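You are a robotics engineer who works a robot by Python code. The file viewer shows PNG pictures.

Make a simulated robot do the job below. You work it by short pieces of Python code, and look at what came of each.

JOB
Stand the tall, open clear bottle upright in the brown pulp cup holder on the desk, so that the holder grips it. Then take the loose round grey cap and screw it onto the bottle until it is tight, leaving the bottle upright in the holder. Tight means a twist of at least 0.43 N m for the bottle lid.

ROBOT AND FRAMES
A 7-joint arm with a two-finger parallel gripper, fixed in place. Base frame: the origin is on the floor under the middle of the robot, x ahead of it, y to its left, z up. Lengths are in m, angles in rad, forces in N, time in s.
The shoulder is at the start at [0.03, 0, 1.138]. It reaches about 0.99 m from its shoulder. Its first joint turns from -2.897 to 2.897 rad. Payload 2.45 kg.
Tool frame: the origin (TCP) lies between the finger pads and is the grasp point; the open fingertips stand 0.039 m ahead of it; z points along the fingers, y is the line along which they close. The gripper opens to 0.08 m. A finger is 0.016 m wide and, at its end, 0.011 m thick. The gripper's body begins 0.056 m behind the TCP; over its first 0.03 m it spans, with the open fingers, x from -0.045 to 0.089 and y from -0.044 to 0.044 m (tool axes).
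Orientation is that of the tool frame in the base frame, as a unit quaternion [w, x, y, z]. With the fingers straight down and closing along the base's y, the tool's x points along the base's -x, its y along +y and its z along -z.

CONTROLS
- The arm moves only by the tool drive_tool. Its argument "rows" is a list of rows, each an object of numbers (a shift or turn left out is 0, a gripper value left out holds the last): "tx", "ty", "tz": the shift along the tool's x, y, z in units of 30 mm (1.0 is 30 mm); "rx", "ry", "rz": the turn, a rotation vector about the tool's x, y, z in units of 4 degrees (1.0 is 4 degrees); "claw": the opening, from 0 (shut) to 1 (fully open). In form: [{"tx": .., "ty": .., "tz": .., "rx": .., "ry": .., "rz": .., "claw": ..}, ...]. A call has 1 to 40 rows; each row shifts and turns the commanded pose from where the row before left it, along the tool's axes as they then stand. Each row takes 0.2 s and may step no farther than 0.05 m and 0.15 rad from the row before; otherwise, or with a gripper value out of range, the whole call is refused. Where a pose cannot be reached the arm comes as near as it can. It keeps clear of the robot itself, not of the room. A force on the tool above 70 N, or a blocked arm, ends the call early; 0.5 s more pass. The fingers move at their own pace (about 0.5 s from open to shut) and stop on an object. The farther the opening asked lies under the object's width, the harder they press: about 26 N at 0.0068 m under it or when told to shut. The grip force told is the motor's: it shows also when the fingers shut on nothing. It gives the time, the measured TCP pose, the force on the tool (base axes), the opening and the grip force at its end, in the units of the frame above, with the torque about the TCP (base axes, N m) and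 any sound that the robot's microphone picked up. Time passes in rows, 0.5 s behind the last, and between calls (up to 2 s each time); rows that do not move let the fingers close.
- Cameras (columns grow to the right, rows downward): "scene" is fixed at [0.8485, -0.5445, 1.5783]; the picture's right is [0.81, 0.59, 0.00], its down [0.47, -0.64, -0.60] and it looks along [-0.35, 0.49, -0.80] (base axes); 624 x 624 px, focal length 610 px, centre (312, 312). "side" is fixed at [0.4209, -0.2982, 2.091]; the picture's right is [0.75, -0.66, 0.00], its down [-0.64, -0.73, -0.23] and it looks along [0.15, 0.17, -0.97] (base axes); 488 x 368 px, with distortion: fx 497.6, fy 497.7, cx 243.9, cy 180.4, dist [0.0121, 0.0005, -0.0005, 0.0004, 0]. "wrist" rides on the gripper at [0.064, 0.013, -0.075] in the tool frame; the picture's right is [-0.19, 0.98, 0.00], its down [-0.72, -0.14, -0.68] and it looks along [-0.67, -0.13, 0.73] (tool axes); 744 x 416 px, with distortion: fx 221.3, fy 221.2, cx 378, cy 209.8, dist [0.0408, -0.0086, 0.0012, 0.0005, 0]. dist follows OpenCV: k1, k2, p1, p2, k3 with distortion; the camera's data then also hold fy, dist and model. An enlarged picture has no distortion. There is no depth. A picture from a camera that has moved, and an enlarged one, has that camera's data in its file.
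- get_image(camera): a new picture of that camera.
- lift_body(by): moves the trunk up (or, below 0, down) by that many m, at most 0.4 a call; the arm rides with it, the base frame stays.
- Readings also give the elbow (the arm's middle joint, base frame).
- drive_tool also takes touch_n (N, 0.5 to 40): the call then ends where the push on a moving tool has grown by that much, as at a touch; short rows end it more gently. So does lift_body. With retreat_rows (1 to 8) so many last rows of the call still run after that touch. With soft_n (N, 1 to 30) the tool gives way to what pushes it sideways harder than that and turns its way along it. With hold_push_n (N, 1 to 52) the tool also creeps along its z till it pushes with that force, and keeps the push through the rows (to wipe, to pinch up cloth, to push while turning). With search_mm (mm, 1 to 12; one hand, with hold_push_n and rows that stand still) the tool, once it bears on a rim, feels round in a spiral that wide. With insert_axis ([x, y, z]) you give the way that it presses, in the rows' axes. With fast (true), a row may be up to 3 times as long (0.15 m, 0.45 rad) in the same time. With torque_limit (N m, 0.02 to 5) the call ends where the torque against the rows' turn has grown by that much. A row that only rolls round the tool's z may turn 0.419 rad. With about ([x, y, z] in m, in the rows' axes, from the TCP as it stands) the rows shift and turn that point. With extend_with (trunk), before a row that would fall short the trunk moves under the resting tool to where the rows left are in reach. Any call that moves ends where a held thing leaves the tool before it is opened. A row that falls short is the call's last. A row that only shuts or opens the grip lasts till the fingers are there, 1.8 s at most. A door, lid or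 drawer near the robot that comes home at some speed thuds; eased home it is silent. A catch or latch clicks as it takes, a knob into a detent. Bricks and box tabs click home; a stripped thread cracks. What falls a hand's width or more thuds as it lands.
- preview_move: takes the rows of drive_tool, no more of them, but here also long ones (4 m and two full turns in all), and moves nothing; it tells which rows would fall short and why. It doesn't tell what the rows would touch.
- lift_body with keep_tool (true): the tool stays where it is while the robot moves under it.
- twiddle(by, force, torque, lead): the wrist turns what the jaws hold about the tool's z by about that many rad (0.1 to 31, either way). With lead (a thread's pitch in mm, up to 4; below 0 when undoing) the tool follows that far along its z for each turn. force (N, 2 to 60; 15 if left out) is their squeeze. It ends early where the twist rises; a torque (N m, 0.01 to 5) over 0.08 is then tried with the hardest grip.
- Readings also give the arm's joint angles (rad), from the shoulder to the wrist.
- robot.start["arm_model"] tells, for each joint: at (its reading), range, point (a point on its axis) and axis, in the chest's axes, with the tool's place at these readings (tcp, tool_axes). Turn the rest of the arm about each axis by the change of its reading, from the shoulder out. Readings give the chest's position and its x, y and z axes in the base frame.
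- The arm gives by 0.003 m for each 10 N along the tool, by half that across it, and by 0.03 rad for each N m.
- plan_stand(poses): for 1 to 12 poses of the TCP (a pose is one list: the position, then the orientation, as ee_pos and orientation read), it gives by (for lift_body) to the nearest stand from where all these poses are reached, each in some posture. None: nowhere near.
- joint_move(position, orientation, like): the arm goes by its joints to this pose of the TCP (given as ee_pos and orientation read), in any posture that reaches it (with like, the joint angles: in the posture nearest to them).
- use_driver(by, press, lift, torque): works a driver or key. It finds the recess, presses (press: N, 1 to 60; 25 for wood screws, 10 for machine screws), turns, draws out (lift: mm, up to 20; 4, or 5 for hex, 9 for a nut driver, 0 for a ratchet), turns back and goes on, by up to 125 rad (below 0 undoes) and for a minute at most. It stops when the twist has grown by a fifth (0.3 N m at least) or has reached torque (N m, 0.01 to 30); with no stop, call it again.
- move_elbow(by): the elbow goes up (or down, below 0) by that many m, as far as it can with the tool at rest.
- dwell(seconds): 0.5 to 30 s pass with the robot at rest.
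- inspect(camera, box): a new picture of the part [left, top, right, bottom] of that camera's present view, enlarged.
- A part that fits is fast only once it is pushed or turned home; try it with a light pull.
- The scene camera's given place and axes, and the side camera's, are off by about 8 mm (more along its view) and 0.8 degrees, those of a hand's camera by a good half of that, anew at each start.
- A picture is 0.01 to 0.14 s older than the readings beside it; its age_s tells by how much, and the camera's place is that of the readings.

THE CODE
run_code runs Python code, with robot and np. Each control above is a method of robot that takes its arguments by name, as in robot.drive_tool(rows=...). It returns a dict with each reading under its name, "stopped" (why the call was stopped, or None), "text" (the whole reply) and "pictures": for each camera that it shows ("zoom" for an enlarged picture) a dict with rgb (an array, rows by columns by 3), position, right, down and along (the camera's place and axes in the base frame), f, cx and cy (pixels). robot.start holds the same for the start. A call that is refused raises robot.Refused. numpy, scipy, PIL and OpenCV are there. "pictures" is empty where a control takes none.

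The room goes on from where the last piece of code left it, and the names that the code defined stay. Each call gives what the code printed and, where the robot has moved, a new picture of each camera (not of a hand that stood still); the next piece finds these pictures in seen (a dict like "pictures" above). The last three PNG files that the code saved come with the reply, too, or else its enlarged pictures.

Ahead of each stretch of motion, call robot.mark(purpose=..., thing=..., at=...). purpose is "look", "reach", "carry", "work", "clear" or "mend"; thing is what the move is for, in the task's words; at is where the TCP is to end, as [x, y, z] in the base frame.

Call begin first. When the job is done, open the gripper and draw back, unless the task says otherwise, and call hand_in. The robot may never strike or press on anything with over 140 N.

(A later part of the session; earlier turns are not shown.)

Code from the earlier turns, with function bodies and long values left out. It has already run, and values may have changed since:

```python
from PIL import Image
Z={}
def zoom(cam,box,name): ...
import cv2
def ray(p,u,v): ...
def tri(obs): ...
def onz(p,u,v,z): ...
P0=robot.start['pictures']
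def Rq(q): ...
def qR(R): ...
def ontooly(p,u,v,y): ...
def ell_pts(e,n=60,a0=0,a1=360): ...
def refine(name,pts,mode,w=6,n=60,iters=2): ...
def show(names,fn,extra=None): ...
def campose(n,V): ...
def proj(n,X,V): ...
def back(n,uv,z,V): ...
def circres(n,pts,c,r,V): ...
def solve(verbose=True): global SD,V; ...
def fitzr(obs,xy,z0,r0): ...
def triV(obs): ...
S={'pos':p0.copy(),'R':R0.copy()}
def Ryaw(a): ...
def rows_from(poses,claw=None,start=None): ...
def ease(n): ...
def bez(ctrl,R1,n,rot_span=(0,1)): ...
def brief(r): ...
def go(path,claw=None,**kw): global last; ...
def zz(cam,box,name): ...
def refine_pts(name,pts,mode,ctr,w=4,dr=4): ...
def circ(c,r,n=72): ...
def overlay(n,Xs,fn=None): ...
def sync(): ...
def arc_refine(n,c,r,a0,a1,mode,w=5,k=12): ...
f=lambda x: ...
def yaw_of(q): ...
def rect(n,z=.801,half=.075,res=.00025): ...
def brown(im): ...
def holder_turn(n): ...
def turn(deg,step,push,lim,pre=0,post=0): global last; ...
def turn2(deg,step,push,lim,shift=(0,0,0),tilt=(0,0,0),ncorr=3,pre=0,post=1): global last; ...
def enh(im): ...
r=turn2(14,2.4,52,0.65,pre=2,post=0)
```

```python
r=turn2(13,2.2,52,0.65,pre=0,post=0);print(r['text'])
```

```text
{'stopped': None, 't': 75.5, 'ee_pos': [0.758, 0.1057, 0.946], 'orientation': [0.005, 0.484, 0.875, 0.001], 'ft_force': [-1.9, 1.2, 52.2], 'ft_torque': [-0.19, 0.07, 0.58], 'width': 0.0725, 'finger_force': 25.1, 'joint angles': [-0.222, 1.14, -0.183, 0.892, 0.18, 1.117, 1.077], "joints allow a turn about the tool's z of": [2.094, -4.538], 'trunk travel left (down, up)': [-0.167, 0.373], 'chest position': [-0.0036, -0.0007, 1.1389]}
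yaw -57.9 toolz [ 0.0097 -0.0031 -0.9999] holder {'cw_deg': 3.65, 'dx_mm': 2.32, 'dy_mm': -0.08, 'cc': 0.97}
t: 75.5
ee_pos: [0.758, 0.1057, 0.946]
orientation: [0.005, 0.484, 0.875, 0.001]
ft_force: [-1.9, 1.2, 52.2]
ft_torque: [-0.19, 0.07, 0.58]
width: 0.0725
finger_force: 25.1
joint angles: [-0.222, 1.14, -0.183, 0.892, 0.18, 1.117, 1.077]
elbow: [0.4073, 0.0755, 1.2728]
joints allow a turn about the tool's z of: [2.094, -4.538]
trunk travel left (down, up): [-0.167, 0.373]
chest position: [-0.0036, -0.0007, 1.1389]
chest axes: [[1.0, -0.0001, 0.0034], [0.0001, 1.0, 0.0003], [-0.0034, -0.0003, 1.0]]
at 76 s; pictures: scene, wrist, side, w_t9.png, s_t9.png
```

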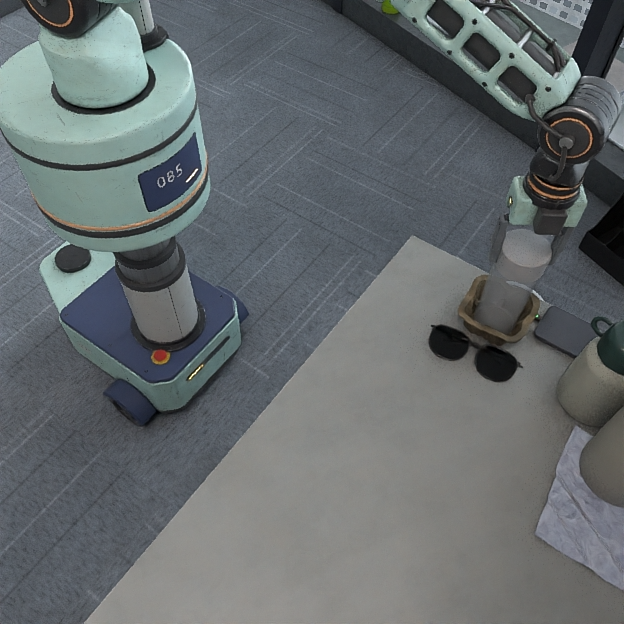

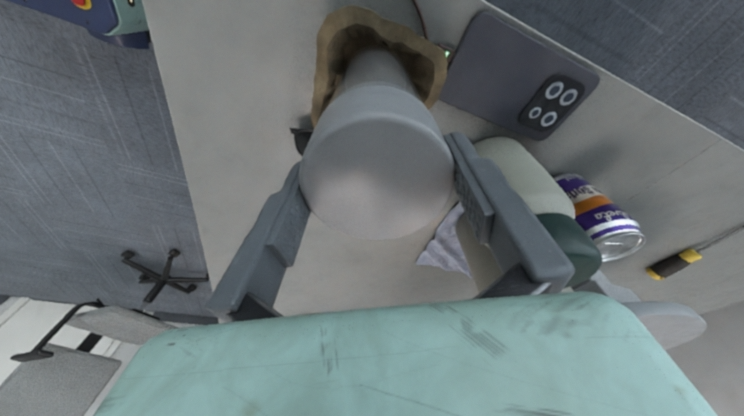

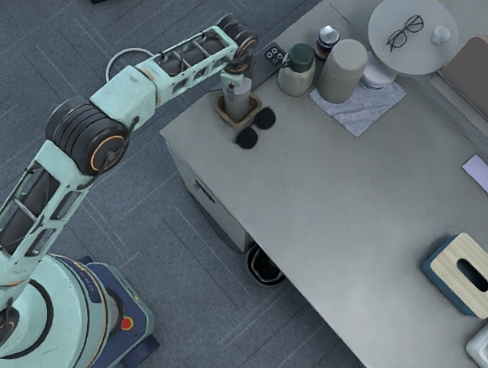

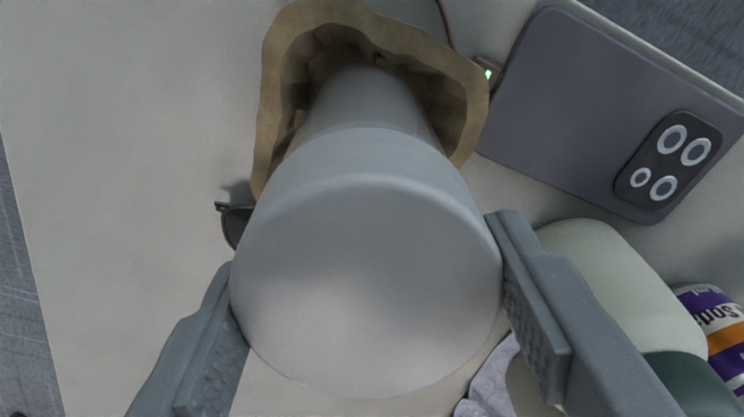

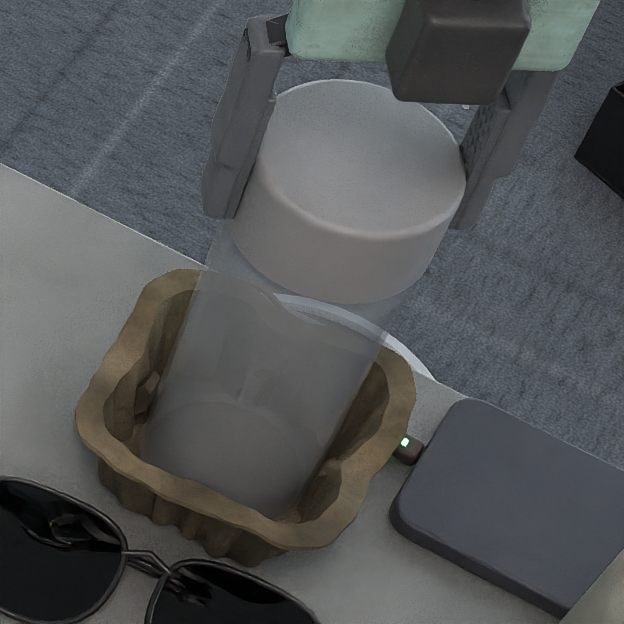

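```python
robot.mark(purpose='clear',thing='grey cap on the bottle',at=[.70,.08,1.09])
last=r=robot.drive_tool(rows=[{'rz':0.0}]*5,hold_push_n=1);brief(r)
if abs(r['ft_force'][2])<5:
    last=r=robot.drive_tool(rows=[{'claw':1.0}]);brief(r)
zz('wrist',[250,10,510,250],'w_e1');zz('scene',[440,210,590,360],'s_e1');print(holder_turn('s_e1'))
```

```text
{'stopped': None, 't': 76.8, 'ee_pos': [0.7568, 0.1061, 0.9468], 'orientation': [0.004, 0.493, 0.87, 0.003], 'ft_force': [2.0, 0.3, 1.6], 'mean force': [0.57, 0.97, 20.84], 'ft_torque': [-0.05, -0.31, 0.03], 'width': 0.0725, 'finger_force': 25.7, 'joint angles': [-0.225, 1.117, -0.185, 0.929, 0.185, 1.101, 1.089], "joints allow a turn about the tool's z of": [2.094, -4.538], 'trunk travel left (down, up)': [-0.167, 0.373], 'chest position': [-0.0002, 0.0007, 1.1389]}
{'stopped': None, 't': 77.6, 'ee_pos': [0.7568, 0.1053, 0.9443], 'orientation': [-0.002, 0.493, 0.87, -0.001], 'ft_force': [-0.6, -0.1, 0.0], 'mean force': [0.62, -0.08, 1.26], 'ft_torque': [0.02, -0.01, 0.04], 'width': 0.08, 'finger_force': 0.0, 'joint angles': [-0.223, 1.124, -0.183, 0.916, 0.185, 1.119, 1.089], "joints allow a turn about the tool's z of": [2.094, -4.538], 'trunk travel left (down, up)': [-0.167, 0.373], 'chest position': [-0.0001, 0.0007, 1.139]}
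{'cw_deg': 3.86, 'dx_mm': 1.66, 'dy_mm': 0.03, 'cc': 0.977}
at 78 s; pictures: scene, wrist, side, w_e1.png, s_e1.png
```

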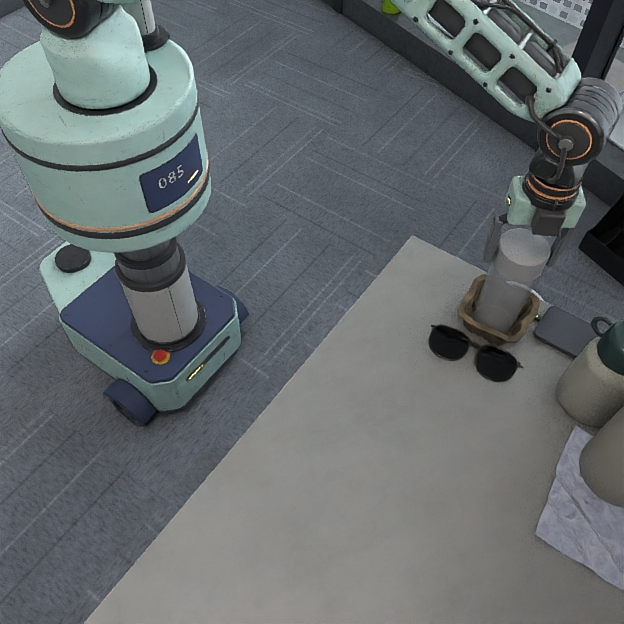

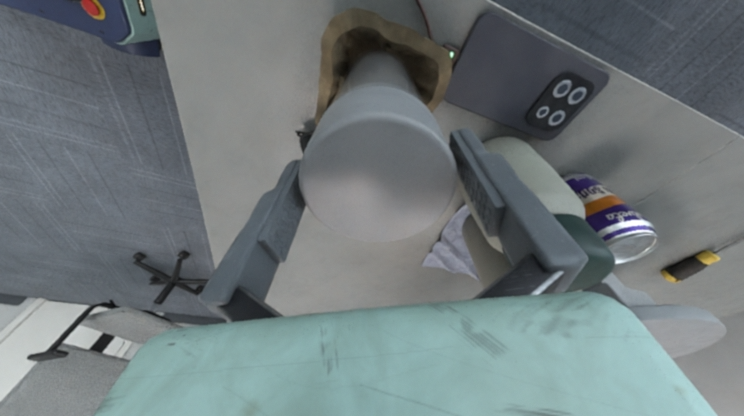

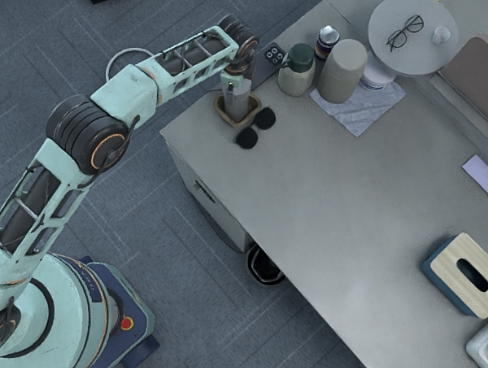

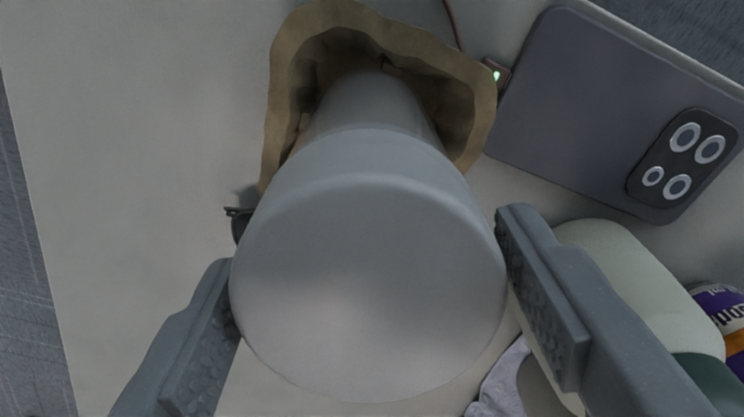

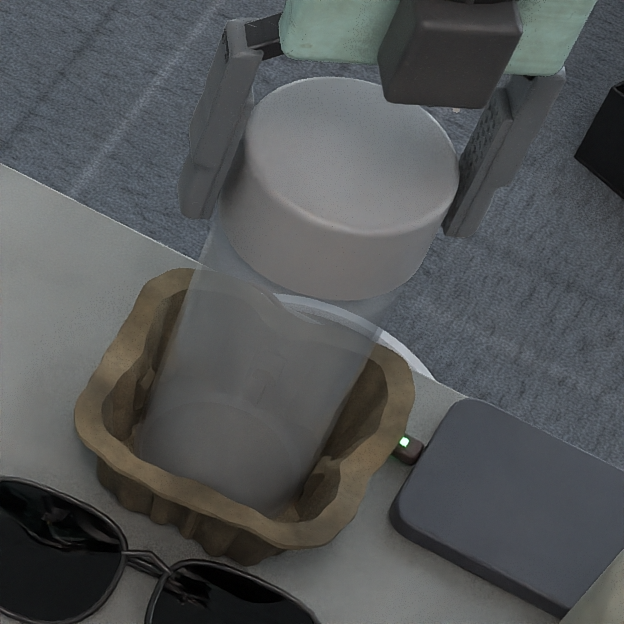

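```python
S['pos']=np.array(last['ee_pos']);S['R']=Rq(last['orientation']);p=S['pos'].copy();Re=S['R']
offs=[(0,0,.004),(0,0,.015),(0,0,.032),(0,0,.055),(-.003,-.001,.080),(-.012,-.005,.104),(-.027,-.012,.124),(-.043,-.019,.137),(-.053,-.023,.144),(-.057,-.025,.146)]
r=go([(p+o,Re) for o in offs],1.0)
zz('scene',[440,210,590,360],'s_e2');zz('side',[190,60,290,135],'d_e2');print(holder_turn('s_e2'))
a=robot.get_image(camera='side')['pictures']['side']['rgb']
Image.fromarray(np.hstack([P0['side']['rgb'],a])).save('o1.png')
```

```text
{'stopped': None, 't': 80.0, 'ee_pos': [0.7004, 0.0799, 1.0896], 'orientation': [-0.002, 0.493, 0.87, -0.001], 'ft_force': [-0.4, -0.9, -0.5], 'ft_torque': [0.01, 0.03, -0.02], 'width': 0.08, 'finger_force': 0.0, 'joint angles': [-0.23, 0.789, -0.206, 1.178, 0.159, 1.194, 1.054], "joints allow a turn about the tool's z of": [2.269, -4.538], 'trunk travel left (down, up)': [-0.167, 0.373], 'chest position': [-0.0001, 0.0006, 1.139]}
{'cw_deg': 3.86, 'dx_mm': 1.66, 'dy_mm': 0.01, 'cc': 0.976}
at 80 s; pictures: scene, wrist, side, s_e2.png, d_e2.png, o1.png
```

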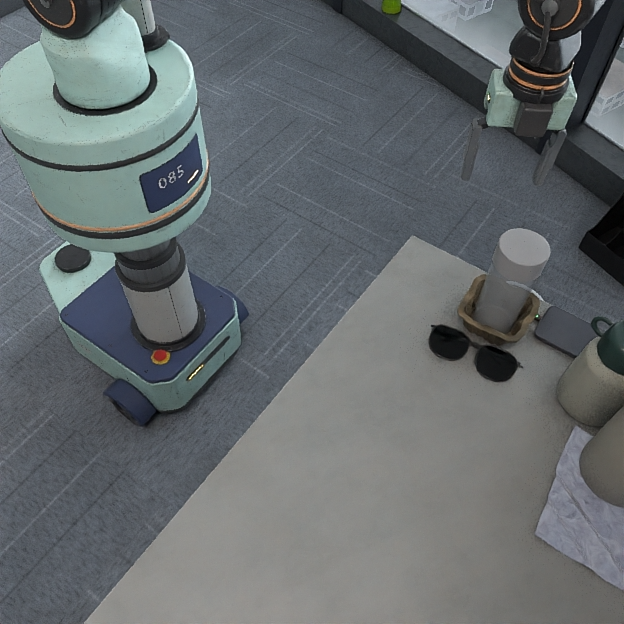

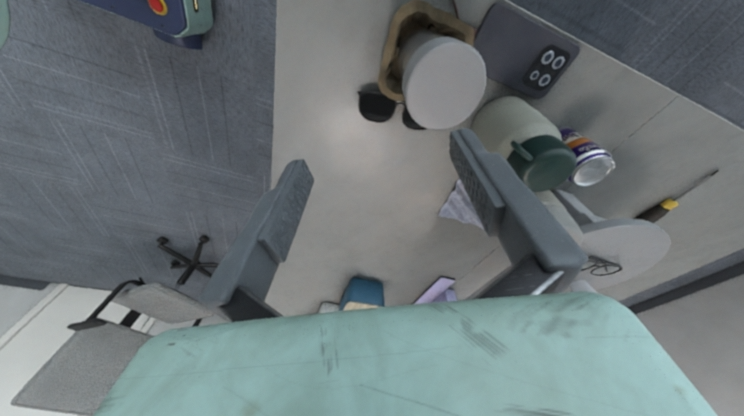

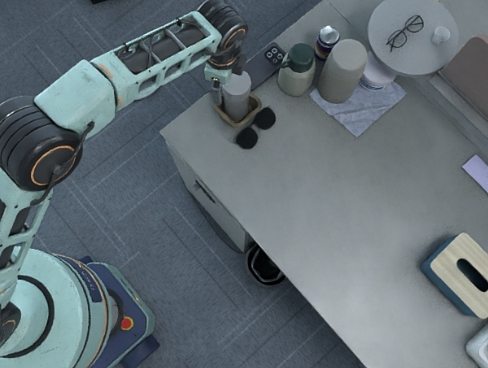

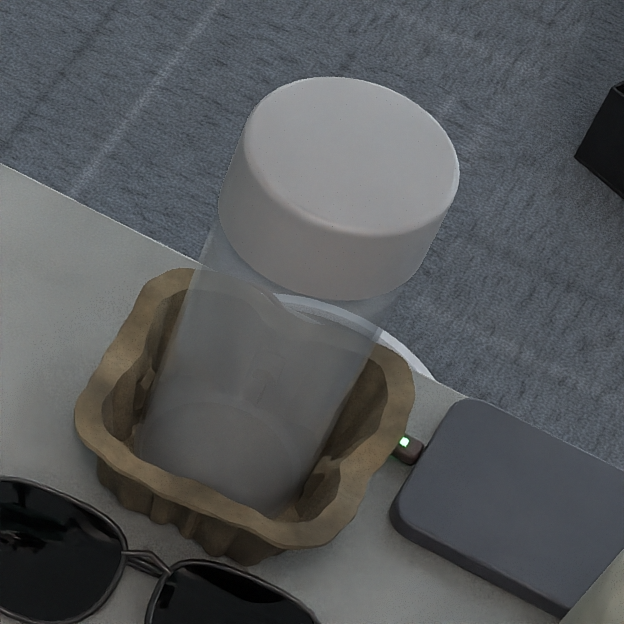

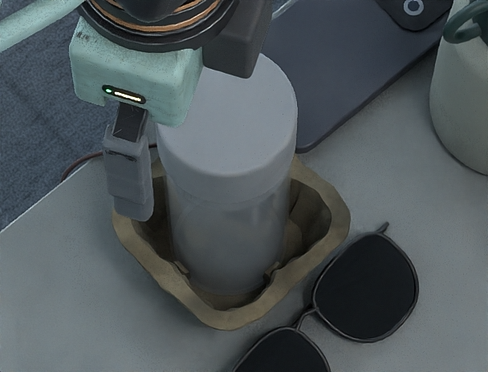

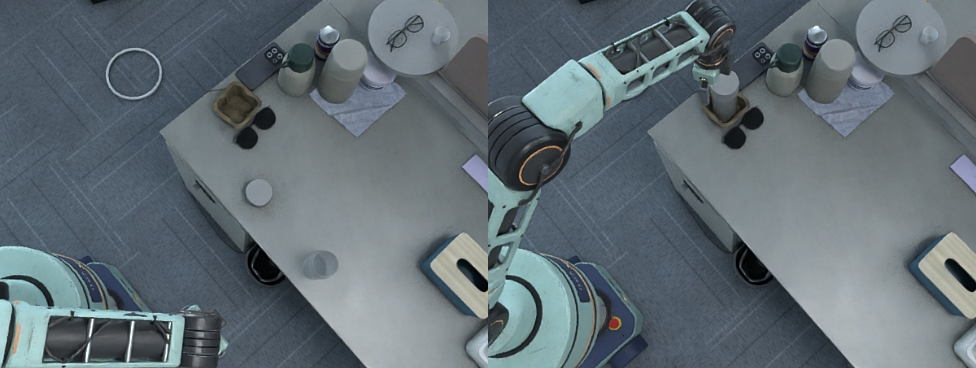

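Request:
hand_in()

```text
Handed in.
```

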